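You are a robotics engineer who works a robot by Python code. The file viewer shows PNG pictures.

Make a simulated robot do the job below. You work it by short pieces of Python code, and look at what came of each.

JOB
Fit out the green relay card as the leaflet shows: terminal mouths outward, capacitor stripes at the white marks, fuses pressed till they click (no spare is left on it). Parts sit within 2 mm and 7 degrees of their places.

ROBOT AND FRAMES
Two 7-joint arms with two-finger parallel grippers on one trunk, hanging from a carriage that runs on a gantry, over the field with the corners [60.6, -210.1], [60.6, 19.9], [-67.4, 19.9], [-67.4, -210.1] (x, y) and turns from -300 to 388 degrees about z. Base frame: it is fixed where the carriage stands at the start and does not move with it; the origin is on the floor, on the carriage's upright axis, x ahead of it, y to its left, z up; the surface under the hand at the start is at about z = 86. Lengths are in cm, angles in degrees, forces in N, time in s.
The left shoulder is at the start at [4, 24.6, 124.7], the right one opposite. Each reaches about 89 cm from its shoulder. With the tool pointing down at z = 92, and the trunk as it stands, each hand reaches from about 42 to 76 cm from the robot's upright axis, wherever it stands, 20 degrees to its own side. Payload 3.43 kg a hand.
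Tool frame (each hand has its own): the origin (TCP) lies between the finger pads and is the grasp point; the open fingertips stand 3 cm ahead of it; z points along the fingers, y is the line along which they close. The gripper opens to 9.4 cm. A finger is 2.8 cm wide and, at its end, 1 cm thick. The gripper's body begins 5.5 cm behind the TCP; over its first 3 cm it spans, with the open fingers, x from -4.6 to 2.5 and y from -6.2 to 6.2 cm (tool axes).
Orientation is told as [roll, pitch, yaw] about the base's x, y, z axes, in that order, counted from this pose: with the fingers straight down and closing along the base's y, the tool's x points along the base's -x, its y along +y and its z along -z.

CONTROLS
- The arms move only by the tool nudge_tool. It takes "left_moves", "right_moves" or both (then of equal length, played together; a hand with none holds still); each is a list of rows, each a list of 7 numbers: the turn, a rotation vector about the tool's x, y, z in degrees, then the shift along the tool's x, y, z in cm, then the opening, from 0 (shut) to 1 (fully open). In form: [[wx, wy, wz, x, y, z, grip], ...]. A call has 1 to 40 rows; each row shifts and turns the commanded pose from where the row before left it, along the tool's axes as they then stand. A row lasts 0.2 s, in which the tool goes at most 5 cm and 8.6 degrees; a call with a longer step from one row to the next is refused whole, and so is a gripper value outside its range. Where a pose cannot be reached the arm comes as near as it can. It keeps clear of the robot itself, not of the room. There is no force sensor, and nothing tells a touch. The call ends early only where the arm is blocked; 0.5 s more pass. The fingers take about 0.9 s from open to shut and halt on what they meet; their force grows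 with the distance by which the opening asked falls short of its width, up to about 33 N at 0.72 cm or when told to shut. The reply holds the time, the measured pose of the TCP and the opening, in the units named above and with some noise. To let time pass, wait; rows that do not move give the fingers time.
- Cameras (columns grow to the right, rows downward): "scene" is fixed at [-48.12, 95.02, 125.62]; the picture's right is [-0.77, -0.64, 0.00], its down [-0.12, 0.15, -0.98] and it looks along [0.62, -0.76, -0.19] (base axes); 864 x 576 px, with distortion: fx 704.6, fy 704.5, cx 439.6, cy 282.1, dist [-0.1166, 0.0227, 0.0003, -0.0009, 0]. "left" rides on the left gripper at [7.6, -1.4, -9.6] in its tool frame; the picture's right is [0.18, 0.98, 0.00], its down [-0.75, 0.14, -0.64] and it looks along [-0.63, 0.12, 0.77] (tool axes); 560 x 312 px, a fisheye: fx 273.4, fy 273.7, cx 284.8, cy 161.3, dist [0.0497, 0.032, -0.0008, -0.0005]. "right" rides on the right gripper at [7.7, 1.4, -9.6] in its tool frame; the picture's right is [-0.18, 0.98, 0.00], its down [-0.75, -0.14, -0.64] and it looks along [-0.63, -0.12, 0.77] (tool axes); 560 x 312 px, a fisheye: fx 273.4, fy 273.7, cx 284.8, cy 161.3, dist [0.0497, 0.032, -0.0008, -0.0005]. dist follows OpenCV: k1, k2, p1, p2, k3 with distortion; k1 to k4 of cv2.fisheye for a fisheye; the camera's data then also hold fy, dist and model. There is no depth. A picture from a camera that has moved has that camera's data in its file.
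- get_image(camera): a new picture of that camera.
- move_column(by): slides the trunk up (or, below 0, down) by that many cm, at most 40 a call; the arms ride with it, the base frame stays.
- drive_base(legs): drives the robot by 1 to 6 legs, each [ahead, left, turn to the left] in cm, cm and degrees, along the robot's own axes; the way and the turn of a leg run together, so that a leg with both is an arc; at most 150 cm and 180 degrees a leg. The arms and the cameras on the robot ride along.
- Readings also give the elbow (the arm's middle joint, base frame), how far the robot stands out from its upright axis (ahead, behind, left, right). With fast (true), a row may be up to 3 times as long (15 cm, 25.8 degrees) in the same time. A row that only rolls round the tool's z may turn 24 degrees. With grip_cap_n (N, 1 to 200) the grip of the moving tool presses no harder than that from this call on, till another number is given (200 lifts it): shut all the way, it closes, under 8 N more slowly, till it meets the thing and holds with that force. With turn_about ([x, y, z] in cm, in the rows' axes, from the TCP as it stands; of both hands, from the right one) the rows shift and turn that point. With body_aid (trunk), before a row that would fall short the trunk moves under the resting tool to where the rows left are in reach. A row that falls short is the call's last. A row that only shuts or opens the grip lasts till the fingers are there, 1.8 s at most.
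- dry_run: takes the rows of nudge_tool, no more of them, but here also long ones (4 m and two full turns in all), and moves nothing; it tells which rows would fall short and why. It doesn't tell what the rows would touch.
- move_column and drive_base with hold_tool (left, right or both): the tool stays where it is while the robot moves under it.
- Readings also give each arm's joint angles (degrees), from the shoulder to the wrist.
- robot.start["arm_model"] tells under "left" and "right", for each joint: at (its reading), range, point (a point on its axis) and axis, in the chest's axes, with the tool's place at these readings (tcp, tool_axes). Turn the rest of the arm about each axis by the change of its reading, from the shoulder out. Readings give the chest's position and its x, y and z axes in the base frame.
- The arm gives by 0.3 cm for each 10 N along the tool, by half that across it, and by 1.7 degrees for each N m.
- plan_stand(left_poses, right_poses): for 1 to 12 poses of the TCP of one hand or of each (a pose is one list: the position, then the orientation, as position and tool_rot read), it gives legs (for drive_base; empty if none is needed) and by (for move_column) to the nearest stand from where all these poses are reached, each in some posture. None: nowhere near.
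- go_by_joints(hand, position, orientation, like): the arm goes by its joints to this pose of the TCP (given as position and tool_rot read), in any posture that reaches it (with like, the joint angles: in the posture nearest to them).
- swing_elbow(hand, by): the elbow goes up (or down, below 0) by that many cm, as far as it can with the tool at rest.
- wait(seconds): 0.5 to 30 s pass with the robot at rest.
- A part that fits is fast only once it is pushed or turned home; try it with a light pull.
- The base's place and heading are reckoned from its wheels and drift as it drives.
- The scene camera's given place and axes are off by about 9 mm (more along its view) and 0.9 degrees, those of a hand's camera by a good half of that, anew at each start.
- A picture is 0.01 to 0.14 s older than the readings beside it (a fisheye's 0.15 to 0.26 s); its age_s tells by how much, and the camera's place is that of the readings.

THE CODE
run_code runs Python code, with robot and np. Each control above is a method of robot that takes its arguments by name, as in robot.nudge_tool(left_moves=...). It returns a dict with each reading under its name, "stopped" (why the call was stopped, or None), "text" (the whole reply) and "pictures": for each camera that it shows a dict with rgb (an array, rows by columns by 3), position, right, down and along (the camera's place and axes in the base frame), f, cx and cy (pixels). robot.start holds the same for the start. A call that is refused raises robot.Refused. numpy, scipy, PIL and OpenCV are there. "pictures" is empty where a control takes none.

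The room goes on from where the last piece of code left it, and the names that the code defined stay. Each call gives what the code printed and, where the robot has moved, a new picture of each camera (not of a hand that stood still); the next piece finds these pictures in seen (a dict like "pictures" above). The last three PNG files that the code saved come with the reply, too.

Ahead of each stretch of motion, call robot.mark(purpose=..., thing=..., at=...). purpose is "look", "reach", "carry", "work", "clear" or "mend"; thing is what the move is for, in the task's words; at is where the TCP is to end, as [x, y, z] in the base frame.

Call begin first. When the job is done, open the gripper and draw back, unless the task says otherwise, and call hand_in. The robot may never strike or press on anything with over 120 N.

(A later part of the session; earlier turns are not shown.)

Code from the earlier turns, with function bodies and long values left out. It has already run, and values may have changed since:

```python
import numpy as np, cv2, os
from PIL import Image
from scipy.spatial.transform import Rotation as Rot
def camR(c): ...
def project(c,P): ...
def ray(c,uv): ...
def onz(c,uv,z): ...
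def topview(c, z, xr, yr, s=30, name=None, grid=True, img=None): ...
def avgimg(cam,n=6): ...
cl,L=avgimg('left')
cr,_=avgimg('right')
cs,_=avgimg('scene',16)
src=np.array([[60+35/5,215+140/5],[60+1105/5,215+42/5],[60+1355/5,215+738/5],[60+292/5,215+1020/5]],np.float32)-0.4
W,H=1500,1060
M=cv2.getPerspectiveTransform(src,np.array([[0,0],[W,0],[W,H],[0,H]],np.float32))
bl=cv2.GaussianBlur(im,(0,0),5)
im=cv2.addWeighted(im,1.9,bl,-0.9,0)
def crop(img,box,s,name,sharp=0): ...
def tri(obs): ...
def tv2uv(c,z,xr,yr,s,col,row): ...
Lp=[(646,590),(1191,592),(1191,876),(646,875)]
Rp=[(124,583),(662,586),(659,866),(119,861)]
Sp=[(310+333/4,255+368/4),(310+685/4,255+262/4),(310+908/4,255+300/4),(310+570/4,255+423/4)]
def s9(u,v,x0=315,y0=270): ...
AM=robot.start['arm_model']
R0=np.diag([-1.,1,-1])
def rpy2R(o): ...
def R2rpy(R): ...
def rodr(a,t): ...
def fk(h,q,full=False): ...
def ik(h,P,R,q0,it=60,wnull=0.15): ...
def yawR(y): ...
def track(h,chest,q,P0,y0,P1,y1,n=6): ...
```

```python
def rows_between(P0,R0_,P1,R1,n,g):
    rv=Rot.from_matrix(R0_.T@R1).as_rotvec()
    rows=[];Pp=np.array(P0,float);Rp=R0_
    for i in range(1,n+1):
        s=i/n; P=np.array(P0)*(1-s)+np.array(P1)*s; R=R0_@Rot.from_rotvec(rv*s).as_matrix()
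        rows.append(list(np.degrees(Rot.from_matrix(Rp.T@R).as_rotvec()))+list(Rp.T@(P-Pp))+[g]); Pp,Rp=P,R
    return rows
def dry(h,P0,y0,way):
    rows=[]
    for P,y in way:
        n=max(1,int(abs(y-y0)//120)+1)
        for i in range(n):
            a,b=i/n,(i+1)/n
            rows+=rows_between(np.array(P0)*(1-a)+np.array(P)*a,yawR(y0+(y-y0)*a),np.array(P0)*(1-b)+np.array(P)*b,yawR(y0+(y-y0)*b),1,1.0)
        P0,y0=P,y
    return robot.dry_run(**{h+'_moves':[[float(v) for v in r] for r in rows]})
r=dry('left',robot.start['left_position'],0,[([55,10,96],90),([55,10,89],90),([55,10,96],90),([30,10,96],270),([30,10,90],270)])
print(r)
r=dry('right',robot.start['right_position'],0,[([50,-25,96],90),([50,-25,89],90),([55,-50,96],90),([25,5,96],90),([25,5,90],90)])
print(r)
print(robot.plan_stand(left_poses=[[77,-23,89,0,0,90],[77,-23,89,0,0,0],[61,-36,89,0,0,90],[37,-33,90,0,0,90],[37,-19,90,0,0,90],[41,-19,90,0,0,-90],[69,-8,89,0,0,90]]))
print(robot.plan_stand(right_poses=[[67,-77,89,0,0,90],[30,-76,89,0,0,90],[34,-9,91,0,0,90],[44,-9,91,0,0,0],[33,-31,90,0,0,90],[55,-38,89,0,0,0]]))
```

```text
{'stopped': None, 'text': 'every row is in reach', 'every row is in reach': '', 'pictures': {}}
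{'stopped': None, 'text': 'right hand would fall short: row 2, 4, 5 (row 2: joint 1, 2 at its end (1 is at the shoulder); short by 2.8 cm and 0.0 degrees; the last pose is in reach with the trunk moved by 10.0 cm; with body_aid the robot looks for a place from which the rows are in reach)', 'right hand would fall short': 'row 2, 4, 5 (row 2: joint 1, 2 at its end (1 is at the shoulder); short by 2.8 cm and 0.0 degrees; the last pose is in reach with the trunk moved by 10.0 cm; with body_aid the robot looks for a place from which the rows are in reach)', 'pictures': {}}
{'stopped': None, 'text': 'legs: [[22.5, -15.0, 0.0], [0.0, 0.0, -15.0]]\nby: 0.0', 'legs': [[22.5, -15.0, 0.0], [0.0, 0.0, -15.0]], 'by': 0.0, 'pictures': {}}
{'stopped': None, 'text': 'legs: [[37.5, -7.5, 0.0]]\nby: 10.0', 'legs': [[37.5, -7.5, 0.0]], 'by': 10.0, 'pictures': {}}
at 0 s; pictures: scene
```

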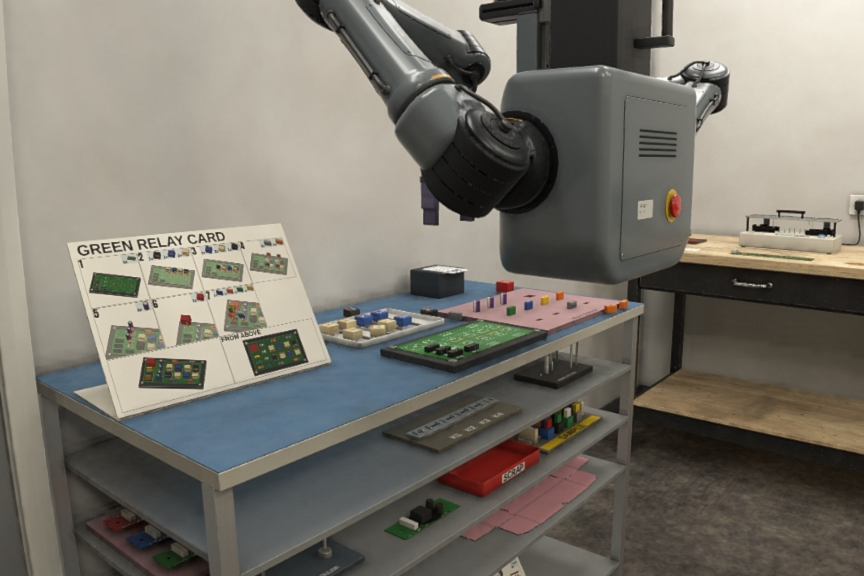

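```python
def margin(h,q):
    rg=np.array(AM[h]['range']); mg=np.minimum(q-rg[:,0],rg[:,1]-q); return mg[:6].min(),mg[:6].argmin()+1
pts1=[(37,-19,90),(37,-33,90),(41.5,-19,90),(41.5,-33,90),(37,-19,96),(69,-8,89),(61,-36,89),(77,-23,89),(77,-23,96),(68,-25,89)]
q0=np.array(AM['left']['at']); Pl=fk('left',q0)[0]
for b in [(10,-35,124.7),(12,-35,124.7),(12,-30,124.7),(13,-32,124.7),(13,-32,129.7),(15,-32,129.7),(13,-38,124.7),(14,-28,124.7)]:
    out=[]
    for P in pts1:
        q,e,a=track('left',np.zeros(3),q0,Pl,0,np.array(P)-np.array(b),180,n=6)
        out.append('%.1f/%d(j%d)/%d'%(e,*margin('left',q),q[6]))
    print(b,' '.join(out))
print()
pts2=[(33,-21,90),(33,-31,90),(46,-21,90),(44,-9,91),(34,-9,92),(34,-9,98),(55,-38,89),(29.5,-69,89),(29.5,-77,89),(38,-64,90),(55,-58,91),(67,-77,89),(46,-72,91)]
for b in [(6,-62,124.7),(6,-68,124.7),(8,-68,129.7),(8,-72,124.7),(10,-72,129.7)]:
    out=[]
    for P in pts2:
        q,e,a=track('left',np.zeros(3),q0,Pl,0,np.array(P)-np.array(b),180,n=6)
        out.append('%.1f/%d(j%d)/%d'%(e,*margin('left',q),q[6]))
    print(b,' '.join(out))
```

```text
(10, -35, 124.7) 0.0/3(j4)/11 0.0/17(j4)/27 0.0/11(j4)/2 0.0/18(j5)/18 1.0/0(j4)/15 0.0/14(j5)/-50 0.0/15(j5)/-15 0.0/2(j3)/-40 0.0/8(j3)/-46 0.0/14(j5)/-33
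(12, -35, 124.7) 0.0/0(j4)/15 0.0/14(j4)/31 0.0/8(j4)/6 0.0/19(j5)/22 3.4/0(j4)/19 0.0/14(j5)/-47 0.0/16(j5)/-12 0.0/13(j5)/-51 0.0/11(j5)/-47 0.0/15(j5)/-29
(12, -30, 124.7) 0.0/4(j4)/23 0.0/19(j2)/32 0.0/11(j4)/13 0.0/19(j5)/24 0.5/0(j4)/27 0.0/14(j5)/-41 0.0/15(j5)/-11 0.0/10(j3)/-40 0.0/13(j5)/-43 0.0/15(j5)/-27
(13, -32, 124.7) 0.0/1(j4)/22 0.0/18(j4)/34 0.0/8(j4)/13 0.0/19(j5)/25 2.9/0(j4)/27 0.0/14(j5)/-42 0.0/16(j5)/-9 0.0/13(j5)/-47 0.0/11(j5)/-43 0.0/15(j5)/-26
(13, -32, 129.7) 0.0/7(j4)/16 0.0/17(j5)/29 0.0/14(j4)/7 0.0/18(j5)/20 0.0/0(j4)/23 0.0/16(j5)/-45 0.0/15(j5)/-14 0.0/14(j2)/-46 0.0/12(j5)/-46 0.0/16(j5)/-30
(15, -32, 129.7) 0.0/5(j4)/20 0.0/17(j5)/33 0.0/11(j4)/11 0.0/18(j5)/24 1.7/0(j4)/28 0.0/16(j5)/-42 0.0/16(j5)/-10 0.0/14(j5)/-47 0.0/12(j5)/-40 0.0/16(j5)/-26
(13, -38, 124.7) 1.5/0(j4)/10 0.0/9(j4)/31 0.0/5(j4)/2 0.0/15(j4)/22 5.7/0(j4)/15 0.0/14(j5)/-49 0.0/16(j5)/-11 0.0/13(j5)/-50 0.0/11(j5)/-46 0.0/15(j5)/-29
(14, -28, 124.7) 0.0/3(j4)/30 0.0/14(j2)/36 0.0/10(j4)/20 0.0/18(j2)/28 1.1/0(j4)/34 0.0/15(j5)/-36 0.0/15(j2)/-8 0.0/13(j5)/-44 0.0/11(j5)/-39 0.0/15(j5)/-22

(6, -62, 124.7) 0.0/7(j5)/-50 0.0/3(j4)/-24 0.0/9(j5)/-52 0.0/6(j5)/-74 0.0/6(j5)/-74 1.1/0(j5)/-72 0.0/14(j5)/-32 0.0/12(j2)/34 0.0/1(j2)/31 0.0/18(j5)/19 0.0/16(j5)/-12 8.1/0(j2)/30 0.0/14(j2)/6
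(6, -68, 124.7) 0.0/8(j5)/-63 0.0/7(j4)/-40 0.0/9(j5)/-63 0.0/6(j5)/-85 0.0/8(j5)/-85 0.0/1(j5)/-83 0.0/14(j5)/-41 0.0/18(j4)/34 0.0/9(j2)/34 0.0/18(j5)/16 0.0/16(j5)/-16 2.5/0(j2)/-3 0.0/17(j5)/6
(8, -68, 129.7) 0.0/19(j4)/-67 0.0/9(j4)/-45 0.0/15(j5)/-65 0.0/15(j5)/-85 0.0/18(j5)/-86 0.0/10(j5)/-84 0.0/16(j5)/-42 0.0/17(j5)/32 0.0/8(j2)/32 0.0/18(j5)/15 0.0/17(j5)/-16 2.2/0(j2)/-7 0.0/17(j5)/5
(8, -72, 124.7) 0.0/12(j5)/-72 0.0/7(j4)/-50 0.0/8(j5)/-70 0.0/6(j5)/-92 0.0/12(j5)/-91 0.0/8(j5)/-90 0.0/13(j5)/-45 0.0/10(j4)/37 0.0/12(j2)/38 0.0/15(j4)/16 0.0/16(j5)/-17 0.0/3(j2)/-32 0.0/18(j5)/8
(10, -72, 129.7) 0.0/22(j4)/-75 0.0/10(j4)/-56 0.0/16(j5)/-72 0.0/15(j5)/-92 0.0/21(j5)/-93 0.0/15(j5)/-91 0.0/16(j5)/-47 0.0/14(j4)/35 0.0/11(j2)/36 0.0/17(j4)/15 0.0/17(j5)/-17 0.0/5(j2)/-35 0.0/18(j5)/7
at 0 s; pictures: none, as the robot has not moved
```

```python
VIEWS=[]   # all hand pictures, with the readings beside them
def keep(c,r,h,tag):
    c=dict(c); c['tag']=tag; c['h']=h; c['tcp']=np.array(r[h+'_position'],float); c['rpy']=np.array(r[h+'_tool_rot'],float); c['w']=r[h+'_width']; c['q']=np.array(r[h+'_joint angles']); VIEWS.append(c); return c
keep(cl,robot.start,'left','start'); keep(cr,robot.start,'right','start')
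robot.mark(purpose='reach',thing='relays in the tray',at=[43.5,-35.4,121.7])
r=robot.move_column(by=5)
print(r['text'])
c,_=avgimg('left',5); keep(c,r,'left','up')
c,_=avgimg('right',5); keep(c,r,'right','up')
r=robot.drive_base(legs=[[12,-30,0]])
print(r['text'])
c,_=avgimg('left',5); c1=keep(c,r,'left','stand1')
c,_=avgimg('right',5); c2=keep(c,r,'right','stand1')
print(c1['position'],c2['position'])
topview(c1,87,(35,90),(-75,0),s=20,name='a.png')
topview(c2,87,(35,90),(-100,-25),s=20,name='b.png')
```

```text
time: 1.2
left_position: [31.59, -5.57, 121.75]
left_tool_rot: [-0.1, 0.1, 0.1]
left_width: 9.4
left_joint angles: [135.6, 4.3, -98.4, 112.2, -65.9, 39.9, -156.8]
left_elbow: [28.32, 24.2, 153.76]
right_position: [28.81, -40.5, 115.1]
right_tool_rot: [0.1, 0.0, 0.1]
right_width: 9.42
right_joint angles: [13.7, 116.4, -1.6, 138.3, -78.2, 26.5, 137.5]
right_elbow: [3.52, -54.83, 144.92]
trunk travel left (down, up): [-45.0, 33.1]
robot x, y, heading: [-0.06, 0.04, -0.0]
stands out: [36.9, 9.4, 31.4, 63.4]
chest position: [-0.04, -0.02, 129.67]
chest axes: [[1.0, 0.0, -0.0001], [0.0, 1.0, 0.0001], [0.0001, -0.0001, 1.0]]
time: 3.6
left_position: [43.43, -35.54, 121.85]
left_tool_rot: [-0.1, 0.1, 0.1]
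left_width: 9.4
left_joint angles: [135.6, 4.3, -98.3, 112.1, -65.9, 39.9, -156.8]
left_elbow: [40.02, -6.13, 153.62]
right_position: [40.56, -70.5, 115.23]
right_tool_rot: [0.0, 0.0, 0.1]
right_width: 9.42
right_joint angles: [13.7, 116.4, -1.6, 138.3, -78.2, 26.5, 137.5]
right_elbow: [15.47, -84.97, 145.13]
trunk travel left (down, up): [-44.9, 33.2]
robot x, y, heading: [11.77, -30.3, -0.1]
stands out: [36.9, 9.4, 31.4, 63.4]
chest position: [11.94, -30.01, 129.67]
chest axes: [[1.0, -0.0001, 0.0001], [0.0001, 1.0, -0.0004], [-0.0001, 0.0004, 1.0]]
[ 35.71 -37.   131.34] [ 32.95 -69.25 124.77]
at 4 s; pictures: scene, right, left, a.png, b.png
```

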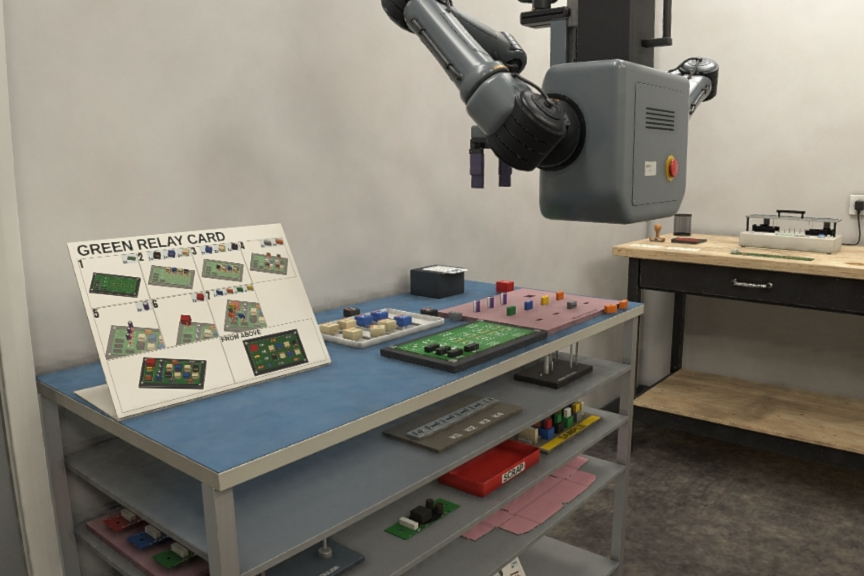

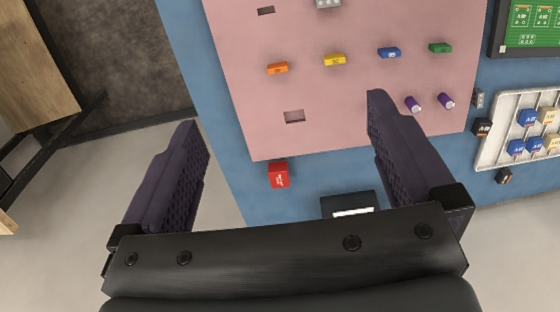

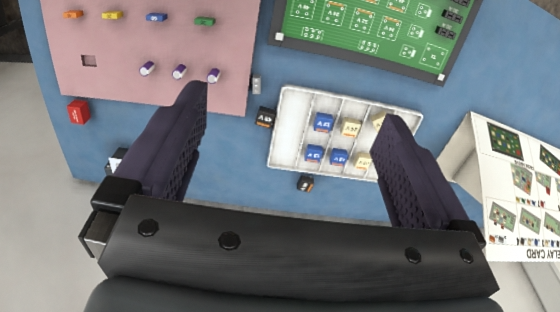

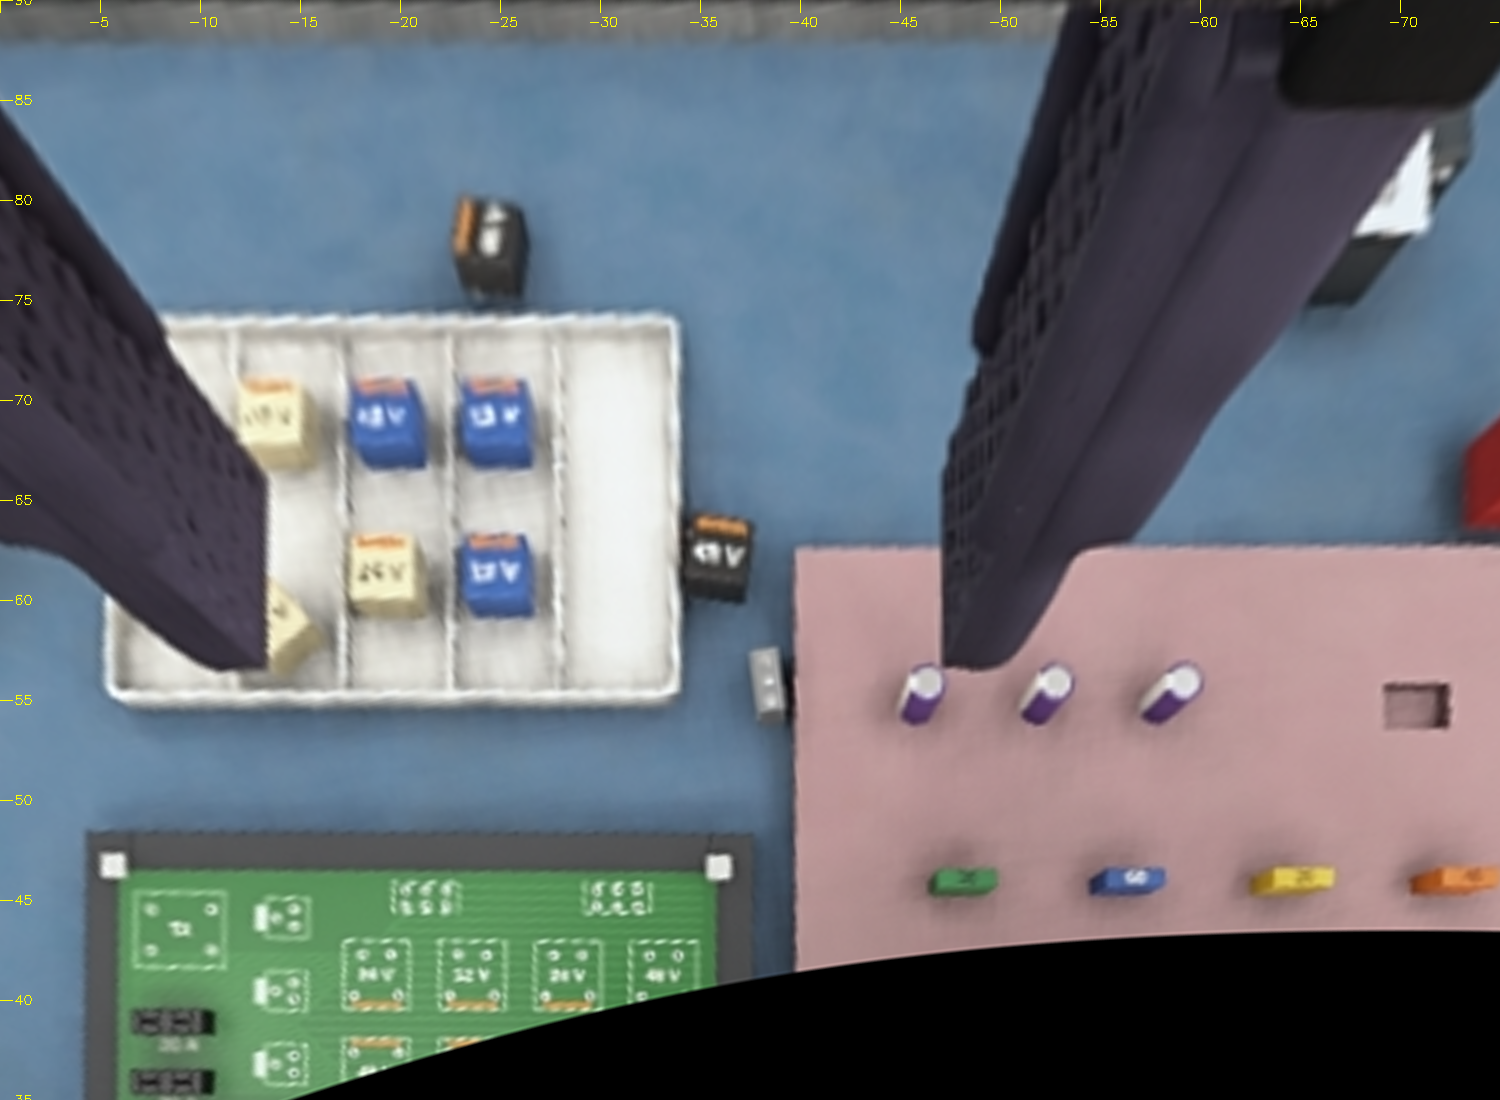

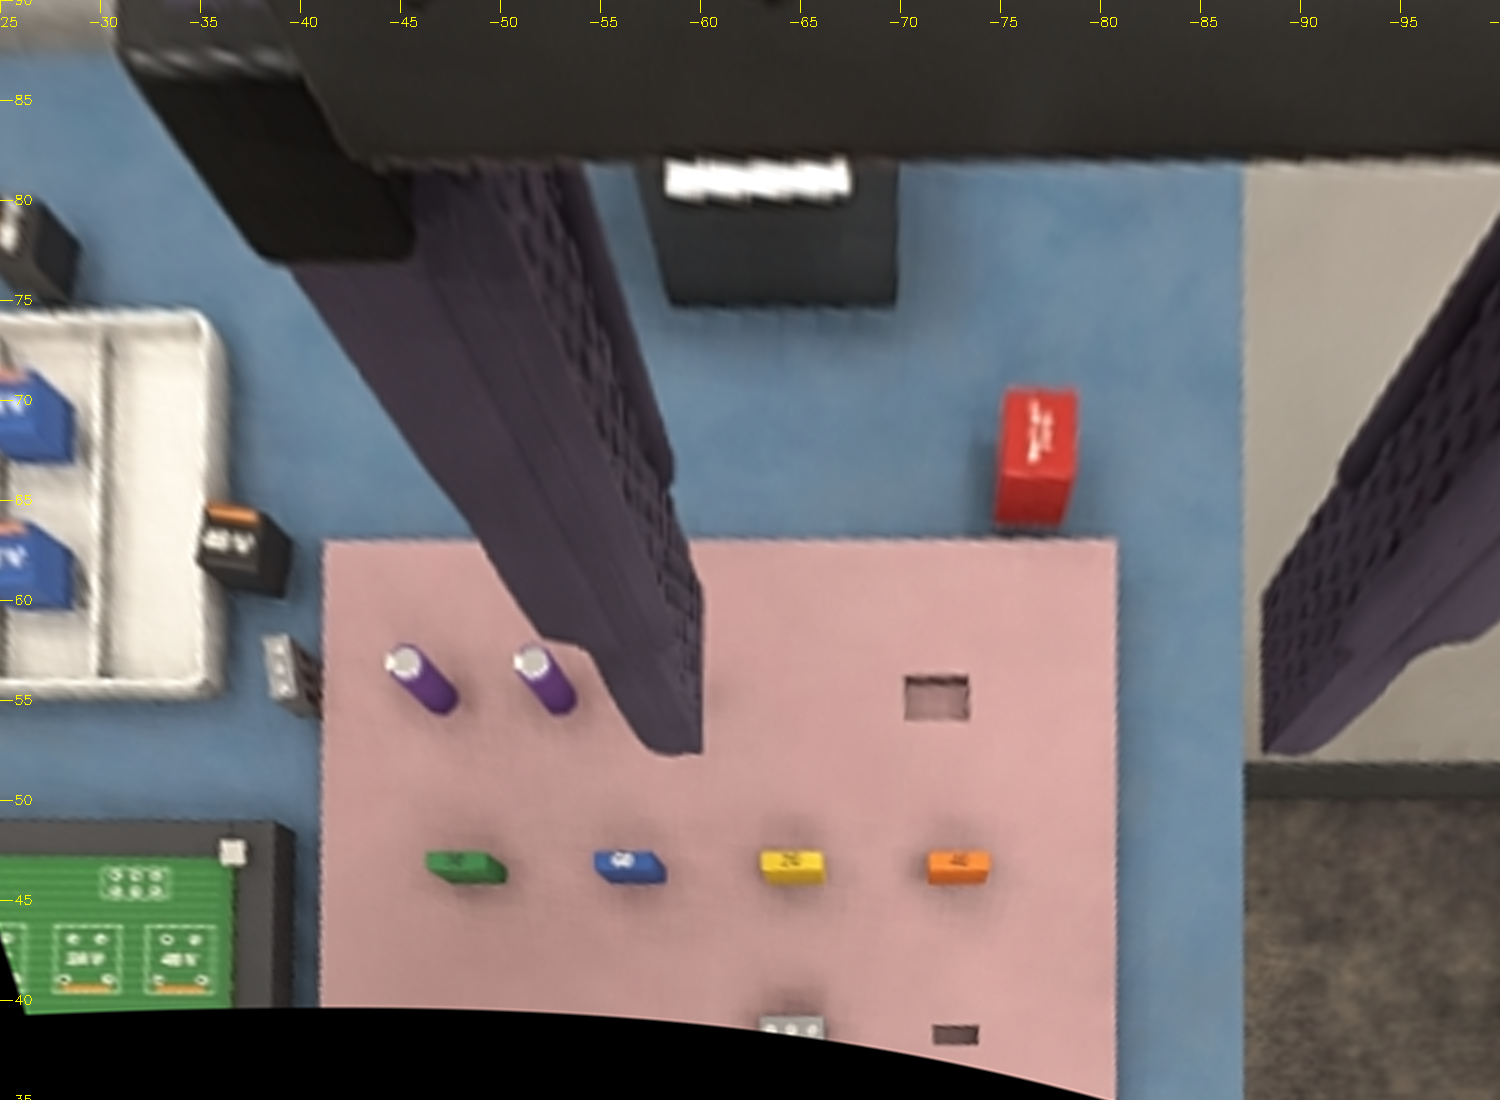

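```python
CMD={'left':dict(P=np.array([43.5,-35.55,121.78]),yaw=0.0,tilt=np.zeros(2),g=1.0),
     'right':dict(P=np.array([40.62,-70.52,115.15]),yaw=0.0,tilt=np.zeros(2),g=1.0)}
LOG=[]
def poseR(yaw,tilt=(0,0)):  # tilt: small turns about base x and y
    return Rot.from_rotvec(np.radians([tilt[0],tilt[1],0])).as_matrix()@yawR(yaw)
def plan(h,way,g=None,v=4.0,acc=1.3,rad=2.5,vend=None,gspan=(0.0,0.6),w=8.2):
    s0=CMD[h]
    K=[np.r_[s0['P'],s0['yaw'],s0['tilt']]]
    for wp in way:
        wp=list(wp); K.append(np.r_[wp[:4],wp[4:6] if len(wp)>4 else K[-1][4:6]])
    K=np.array(K,float)
    # round the corners
    pts=[K[0]]
    for i in range(1,len(K)-1):
        a,b,c=K[i-1],K[i],K[i+1]; la=np.linalg.norm((b-a)[:3]); lc=np.linalg.norm((c-b)[:3])
        fa=min(0.5,rad/max(la,1e-6)); fc=min(0.5,rad/max(lc,1e-6))
        p0=b+(a-b)*fa; p2=b+(c-b)*fc
        for t in np.linspace(0,1,15): pts.append((1-t)**2*p0+2*t*(1-t)*b+t*t*p2)
    pts.append(K[-1]); pts=np.array(pts)
    d=np.diff(pts,axis=0); L=np.maximum(np.linalg.norm(d[:,:3],axis=1),np.linalg.norm(d[:,3:],axis=1)*v/w); S=np.r_[0,np.cumsum(L)]
    T=S[-1]
    if T<1e-6: smp=np.array([pts[-1]])
    else:
        ss=np.linspace(0,T,600); vv=np.minimum(v,np.minimum(np.sqrt(2*acc*ss+0.01),np.sqrt(2*acc*(T-ss)+0.01)))
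        tt=np.r_[0,np.cumsum(np.diff(ss)/((vv[1:]+vv[:-1])/2))]
        n=max(1,int(np.ceil(tt[-1]))); si=np.interp(np.linspace(0,tt[-1],n+1)[1:],tt,ss)
        smp=np.stack([np.interp(si,S,pts[:,k]) for k in range(6)],1)
    g0=s0['g']; g=g0 if g is None else g
    rows=[]; Pp=K[0][:3]; Rp=poseR(K[0][3],K[0][4:]); n=len(smp)
    for i,k in enumerate(smp):
        R=poseR(k[3],k[4:]); f=np.clip(((i+1)/n-gspan[0])/max(gspan[1]-gspan[0],1e-6),0,1)
        rows.append([float(x) for x in list(np.degrees(Rot.from_matrix(Rp.T@R).as_rotvec()))+list(Rp.T@(k[:3]-Pp))+[g0+(g-g0)*f]]); Pp,Rp=k[:3],R
    return rows,K[-1],g
def report(h,r):
    s=CMD[h]; e=np.array(r[h+'_position'])-s['P']
    eo=np.degrees(Rot.from_matrix(rpy2R(r[h+'_tool_rot'])@poseR(s['yaw'],s['tilt']).T).as_rotvec())
    print('t=%.1f'%r['time'],'pos',r[h+'_position'],'err',e.round(2),'rot err',eo.round(2),'w',r[h+'_width'],'q',r[h+'_joint angles'],'chest',r['chest position'],'STOP' if r['stopped'] else '',r['stopped'] or '')
    extra=[l for l in r['text'].split('\n') if not any(l.startswith(k) for k in ('time','left_','right_','trunk travel','robot x','stands out','chest'))]
    if extra: print(extra)
def go(h,way,g=None,check=True,cap=None,**kw):
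    global last
    rows,end,g=plan(h,way,g,**kw)
    assert len(rows)<=40,len(rows)
    if check:
        d=robot.dry_run(**{h+'_moves':rows})
        if 'every row is in reach' not in d['text']: raise RuntimeError(d['text'])
    ex={} if cap is None else dict(grip_cap_n=cap)
    r=robot.nudge_tool(**{h+'_moves':rows},**ex)
    CMD[h]=dict(P=end[:3].copy(),yaw=end[3],tilt=end[4:].copy(),g=g); last=r
    LOG.append((h,dict(CMD[h]),{k:v for k,v in r.items() if k!='pictures'})); print(len(rows),'rows',end=' '); report(h,r); return r
def snap(h,tag,n=6,r=None):
    c,_=avgimg(h,n); c=keep(c,last if r is None else r,h,tag); c['cmd']=dict(CMD[h]); return c
robot.mark(purpose='reach',thing='black 48 V relay',at=[62,-36,95])
r=go('left',[(51,-35.7,107,45)],g=0.75)
c=snap('left','mid1')
r=go('left',[(62,-36,95,85)],g=0.52)
c=snap('left','hovK1')
crop(VIEWS[-2]['rgb'],(0,0,560,230),3,'a.png',0.4); crop(c['rgb'],(0,0,560,230),3,'b.png',0.4)
```

```text
9 rows t=6.3 pos [51.01, -35.68, 106.91] err [ 0.01  0.02 -0.09] rot err [0. 0. 0.] w 7.09 q [115.8, -0.2, -110.4, 102.4, -64.6, 21.0, -122.3] chest [11.95, -30.03, 129.67]  
["left joints allow a turn about the tool's z of: [70.0, -300.0]"]
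8 rows t=8.4 pos [62.06, -36.11, 94.96] err [ 0.06 -0.11 -0.04] rot err [-0.08  0.21 -0.2 ] w 4.91 q [98.0, -7.6, -119.7, 70.9, -63.0, 17.5, -104.7] chest [11.94, -30.02, 129.67]  
["left joints allow a turn about the tool's z of: [90.0, -290.0]"]
at 8 s; pictures: scene, left, a.png, b.png
```

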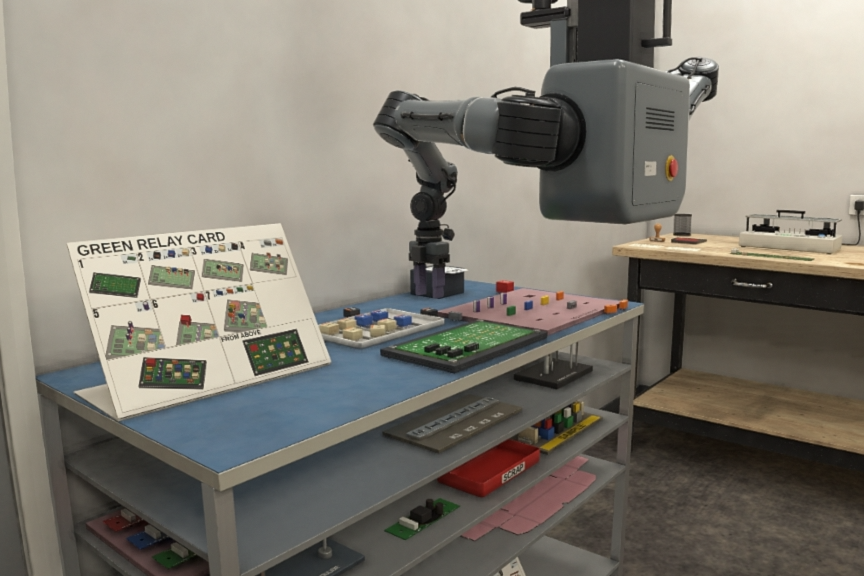

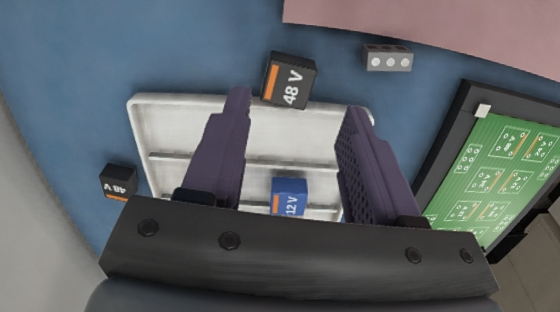

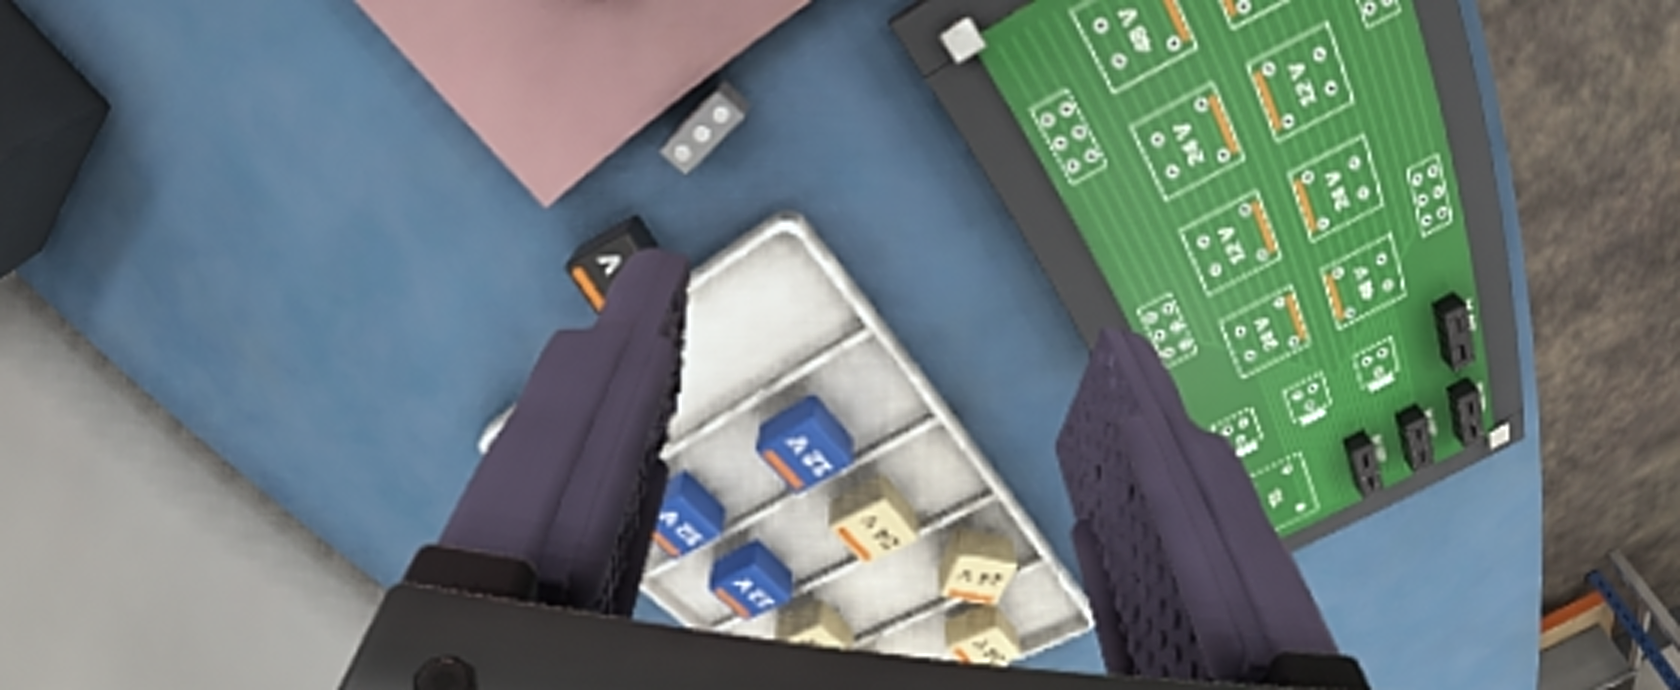

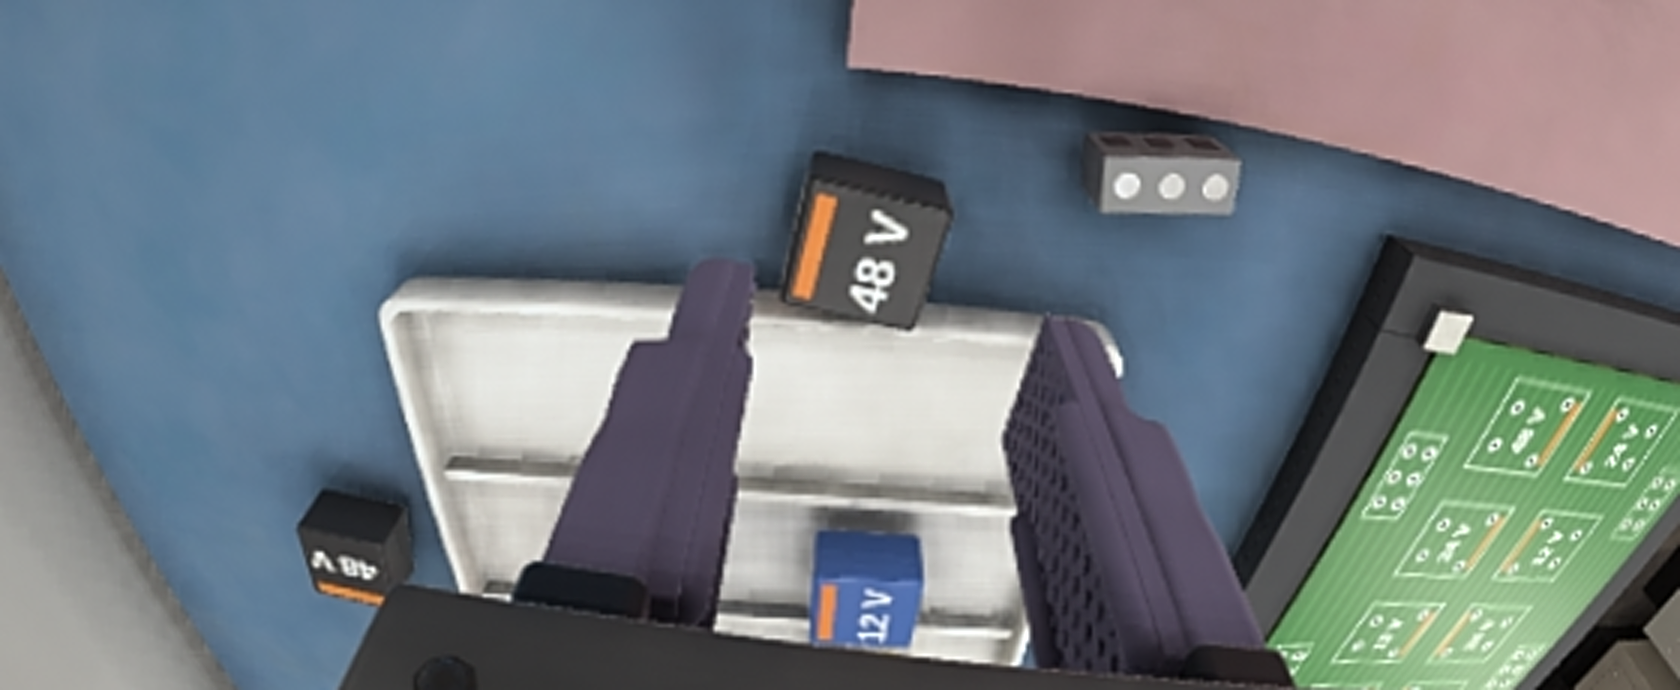

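```python
print([(i,v['h'],v['tag']) for i,v in enumerate(VIEWS)])
V={(v['h'],v['tag']):v for v in VIEWS}
a=topview(V['left','mid1'],86.2,(30,49),(-38,-4),s=44,name='a.png')
b=topview(V['left','start'],86.2,(30,49),(-38,-4),s=44,name='b.png')
b=topview(V['left','hovK1'],86.2,(30,49),(-38,-4),s=44,name='c.png')
for v in VIEWS:
    R=rpy2R(v['rpy']); print(v['h'],v['tag'],(R.T@(v['position']-v['tcp'])).round(2),(camR(v)@R).round(4).tolist())
```

```text
[(0, 'left', 'start'), (1, 'right', 'start'), (2, 'left', 'up'), (3, 'right', 'up'), (4, 'left', 'stand1'), (5, 'right', 'stand1'), (6, 'left', 'mid1'), (7, 'left', 'hovK1')]
left start [ 7.72 -1.39 -9.69] [[0.1838, 0.983, -0.0024], [-0.7528, 0.1392, -0.6433], [-0.632, 0.1201, 0.7657]]
right start [ 7.71  1.37 -9.64] [[-0.1851, 0.9828, -0.0008], [-0.7528, -0.1423, -0.6426], [-0.6317, -0.1184, 0.7661]]
left up [ 7.74 -1.32 -9.51] [[0.1828, 0.9831, -0.0009], [-0.7531, 0.1394, -0.643], [-0.6319, 0.1181, 0.7659]]
right up [ 7.94  1.37 -9.8 ] [[-0.1855, 0.9827, 0.0005], [-0.7533, -0.1418, -0.6422], [-0.631, -0.1196, 0.7665]]
left stand1 [ 7.74 -1.46 -9.47] [[0.1824, 0.9832, -0.0007], [-0.7542, 0.1395, -0.6417], [-0.6308, 0.1176, 0.7669]]
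right stand1 [ 7.61  1.26 -9.54] [[-0.1841, 0.9829, -0.0007], [-0.7532, -0.1416, -0.6424], [-0.6315, -0.1177, 0.7663]]
left mid1 [ 7.62 -1.39 -9.57] [[0.1846, 0.9829, -0.0001], [-0.7527, 0.1412, -0.643], [-0.6319, 0.1187, 0.7658]]
left hovK1 [ 7.66 -1.37 -9.65] [[0.1807, 0.9836, 0.0008], [-0.754, 0.1389, -0.6419], [-0.6316, 0.1154, 0.7667]]
at 8 s; pictures: a.png, b.png, c.png
```

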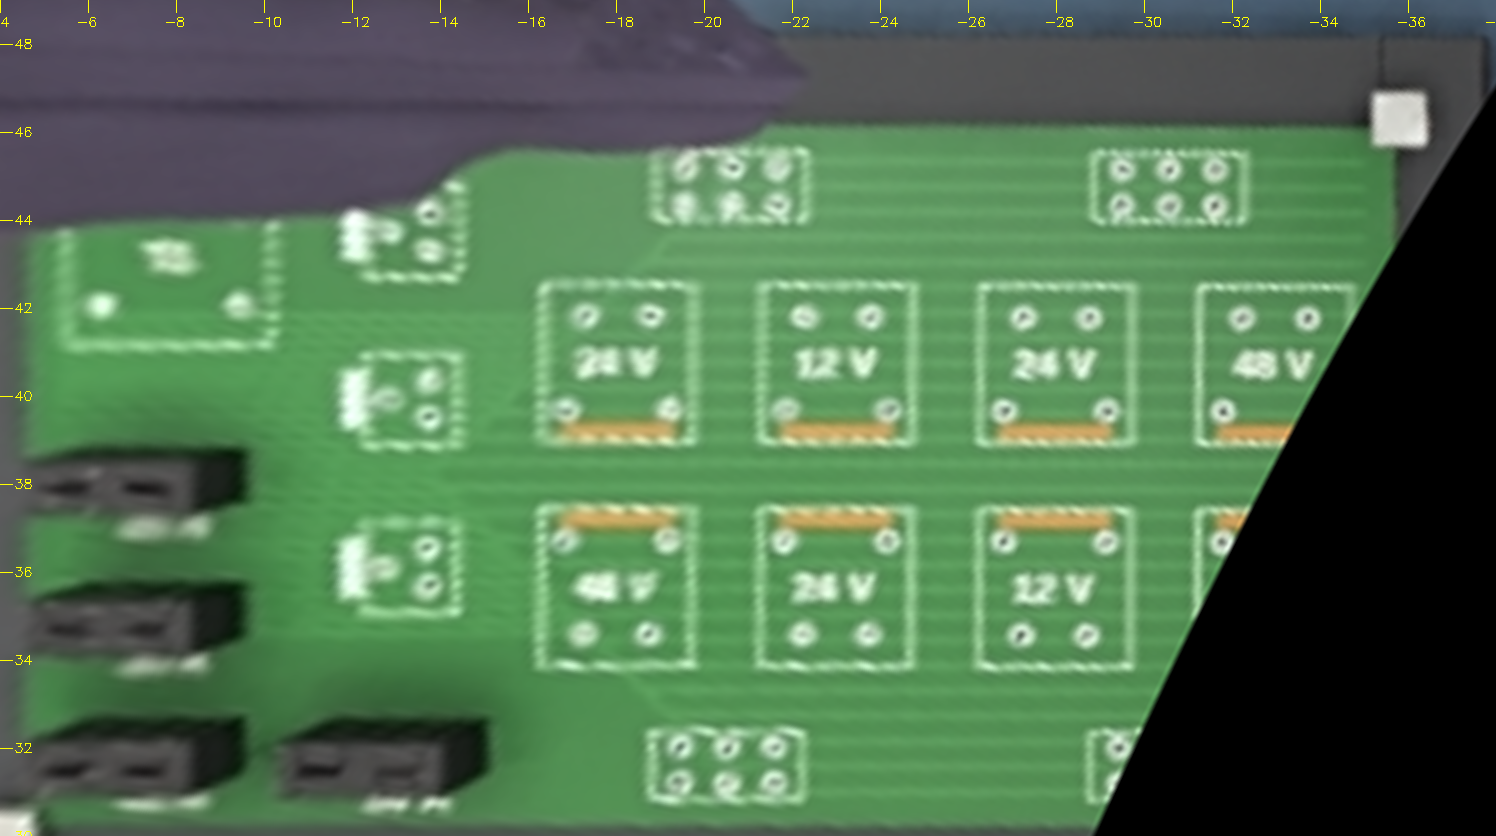

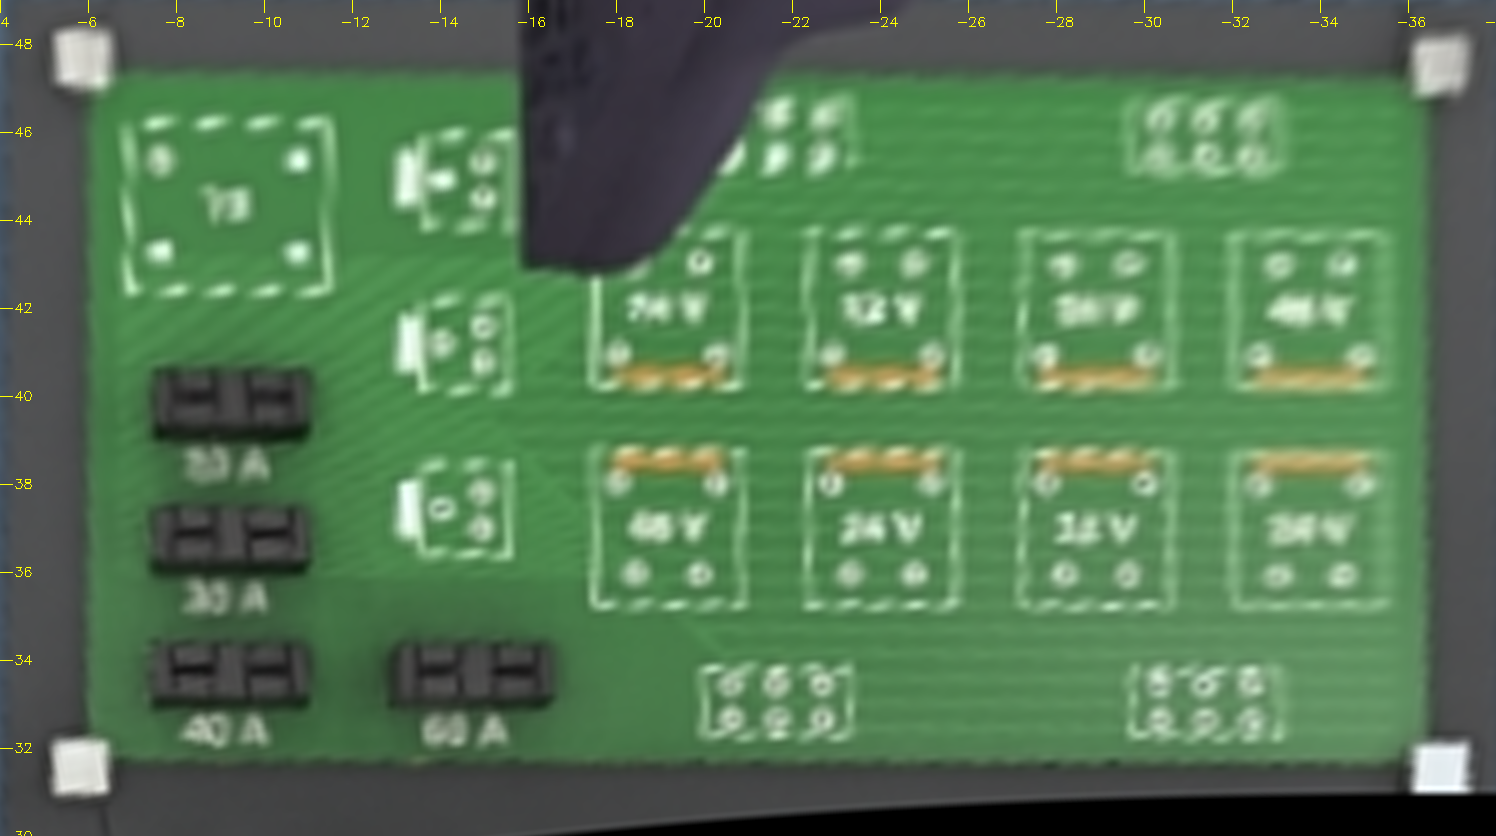

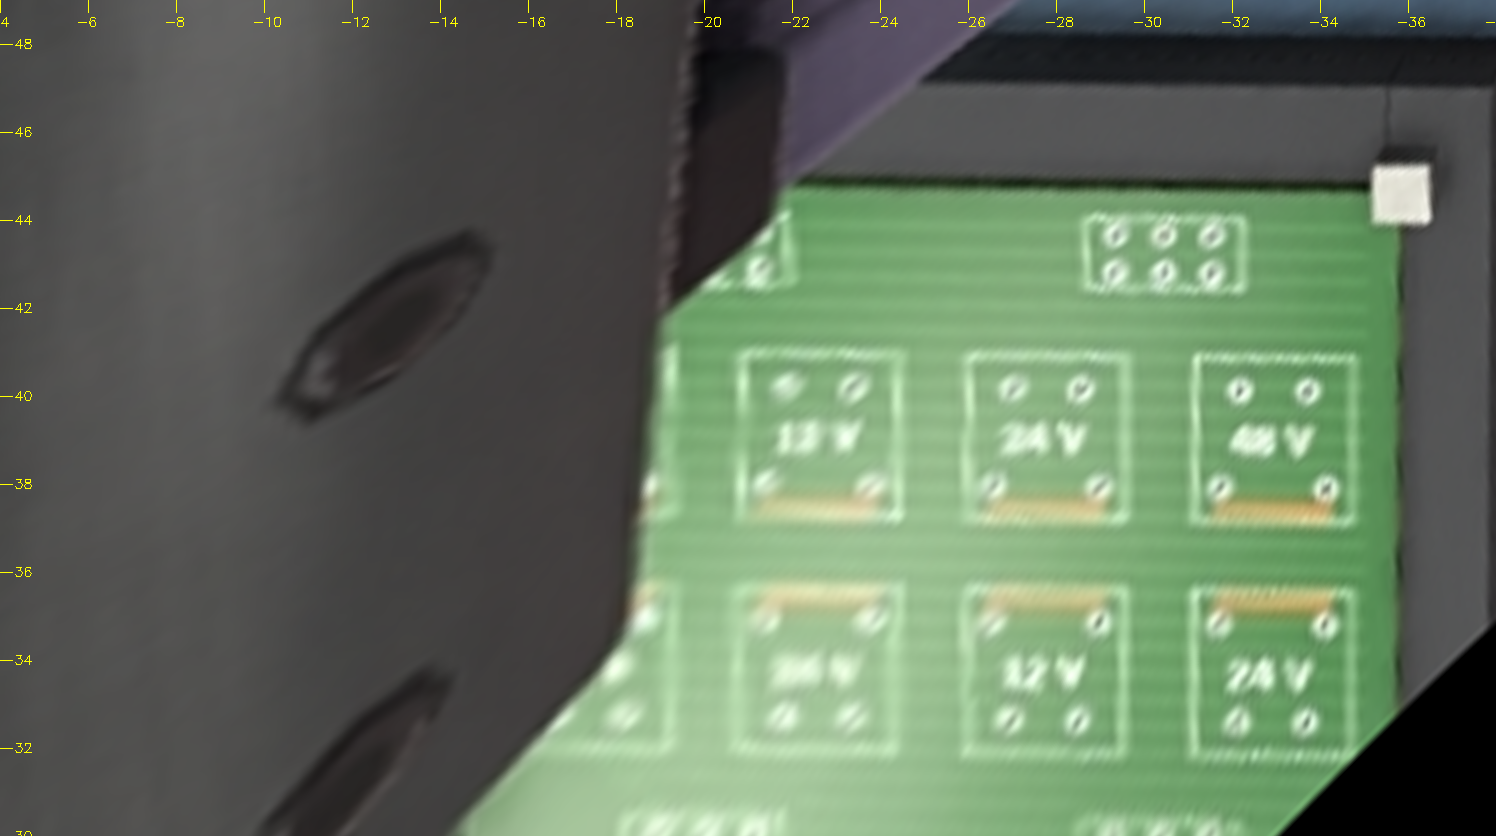

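```python
def orth(M):
    U,_,Vt=np.linalg.svd(np.array(M,float)); return U@Vt
MN={'left':(np.array([7.65,-1.4,-9.6]),orth([[0.1833,0.9831,0],[-0.7531,0.1404,-0.6428],[-0.6319,0.1178,0.766]])),
    'right':(np.array([7.68,1.38,-9.6]),orth([[-0.1845,0.9828,0],[-0.7529,-0.1413,-0.6428],[-0.6317,-0.1186,0.766]]))}
DM={'left':np.zeros(6),'right':np.zeros(6)}
def toolpose(v):
    p,M=MN[v['h']]
    R1=rpy2R(v['rpy']); R2=orth(camR(v).T@M); R=orth(R1+R2)
    return (v['tcp']+np.array(v['position'])-R@p)/2,R
def mkcam(v,P,R,dm=None,intr=None):
    p,M=MN[v['h']]; dm=DM[v['h']] if dm is None else dm
    Rc=M@Rot.from_rotvec(np.radians(dm[3:])).as_matrix().T@R.T
    c=dict(v); c['position']=P+R@(p+dm[:3]); c['right'],c['down'],c['along']=Rc; c['P']=P; c['R']=R
    return c
# ring layout in card coordinates (cm), origin between the relay rows
RING=[];RN=[]
for i in range(4):
    for s,nm in ((1,'F'),(-1,'N')):
        cx,cy=s*2.49,(1.5-i)*4.87
        for dx,dy in ((-1.05,1.13),(-1.05,-1.13),(1.05,.73),(1.05,-.73)): RING.append((cx+s*dx,cy+dy)); RN.append(nm+str(i))
for nm,cx,cy in (('TFL',6.42,4.8),('TFR',6.42,-4.95),('TNL',-6.45,4.8),('TNR',-6.45,-4.95)):
    for dx in (-.43,.43):
        for dy in (-1.03,0,1.03): RING.append((cx+dx,cy+dy)); RN.append(nm)
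for nm,cx in (('C0',5.45),('C1',1.7),('C2',-2.05)):
    for dx,dy in ((0,12.42),(.42,11.48),(-.42,11.48)): RING.append((cx+dx,dy)); RN.append(nm)
for dx in (-1.04,1.04):
    for dy in (-1.55,1.55): RING.append((4.82+dx,17.25+dy)); RN.append('T1')
RING=np.array(RING); RN=np.array(RN)
def rect(c,ctr,half,s,z,ch=None):
    xs=ctr[0]+np.arange(-half[0]*s,half[0]*s+1)/s; ys=ctr[1]+np.arange(-half[1]*s,half[1]*s+1)/s
    X,Y=np.meshgrid(xs,ys,indexing='ij'); uv=project(c,np.stack([X,Y,np.full_like(X,z)],-1)).astype(np.float32)
    img=c['rgb'].astype(np.float32) if ch is None else ch
    return cv2.remap(img,uv[...,0],uv[...,1],cv2.INTER_CUBIC),xs,ys
def white(c):
    f=c['rgb'].astype(np.float32); return 0.65*f[...,2]+0.35*f[...,0]
def ringT(sig,s=40,h=0.42):
    n=int(h*s); m=n+30; X,Y=np.meshgrid(np.arange(-m,m+1)/s,np.arange(-m,m+1)/s); r=np.hypot(X,Y)
    T=cv2.GaussianBlur(((r<0.275)&(r>0.10)).astype(np.float32),(0,0),sig*s)[30:-30,30:-30]
    return T,(r[30:-30,30:-30]<=h).astype(np.float32)
def subpk(m):
    i,j=np.unravel_index(np.argmax(m),m.shape)
    if i in(0,m.shape[0]-1) or j in (0,m.shape[1]-1): return None
    di=0.5*(m[i-1,j]-m[i+1,j])/(m[i-1,j]-2*m[i,j]+m[i+1,j]); dj=0.5*(m[i,j-1]-m[i,j+1])/(m[i,j-1]-2*m[i,j]+m[i,j+1])
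    return i+di,j+dj,m[i,j]
def detect(c,W,search=0.3,minsc=0.6):
    w=white(c); out={}; f=c['rgb'].astype(np.float32)
    for k,X in enumerate(W):
        uv=project(c,X)
        if not(6<uv[0]<553 and 6<uv[1]<230): continue
        J=np.stack([project(c,X+[.1,0,0])-uv,project(c,X+[0,.1,0])-uv])*10; sv=np.linalg.svd(J)[1]
        if sv[1]<3.5: continue
        T,M=ringT(0.7/np.sqrt(sv[0]*sv[1])); n=(T.shape[0]-1)//2; hs=(n+int(search*40))/40
        p,xs,ys=rect(c,X,(hs,hs),40,X[2],w)
        col,_,_=rect(c,X,(0.5,0.5),10,X[2],f); gr=((col[...,1]-np.maximum(col[...,0],col[...,2]))>3).mean()
        if gr<0.8: continue
        m=cv2.matchTemplate(p,T,cv2.TM_CCOEFF_NORMED,mask=M); pk=subpk(np.nan_to_num(m))
        if pk is None or pk[2]<minsc: continue
        Y=np.array([xs[0]+(pk[0]+n)/40,ys[0]+(pk[1]+n)/40,X[2]]); out[k]=(project(c,Y),pk[2])
    return out
def coarse(c,z0=86.2):
    best=None; w=white(c); w=w-cv2.GaussianBlur(w,(0,0),3)
    f=c['rgb'].astype(np.float32); g=cv2.GaussianBlur(f[...,1]-np.maximum(f[...,0],f[...,2]),(0,0),3)>8; w=cv2.GaussianBlur(w*g,(0,0),1.0)
    for z in np.arange(85.5,89,0.25):
        p,xs,ys=rect(c,(39.5,-21.5),(13,19),10,z,w)
        ii=np.round((RING[:,0]+39.5-xs[0])*10).astype(int); jj=np.round((RING[:,1]-26.4-ys[0])*10).astype(int)
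        for a in range(-32,25):
            for b in range(-20,21):
                sc=p[ii+a,jj+b].sum()
                if best is None or sc>best[0]: best=(sc,z,39.5+a/10,-26.4+b/10)
    return best
for v in VIEWS:
    c=mkcam(v,*toolpose(v)); b=coarse(c); W=np.c_[RING+np.array(b[2:]),np.full(len(RING),b[1])]
    v['det']=detect(c,W); print(v['h'],v['tag'],np.round(b,2),len(v['det']))
```

```text
left start [2669.37   86.25   39.5   -26.5 ] 66
right start [2457.59   86.     40.2   -26.5 ] 54
left up [2369.08   86.     39.4   -26.5 ] 65
right up [2586.57   85.75   40.2   -26.5 ] 60
left stand1 [1524.2   86.5   38.9  -25.8] 39
right stand1 [557.69  85.75  39.9  -25.5 ] 13
left mid1 [2453.68   87.     38.4   -26.  ] 56
left hovK1 [1417.24   87.25   37.9   -26.3 ] 36
at 8 s; pictures: none, as the robot has not moved
```

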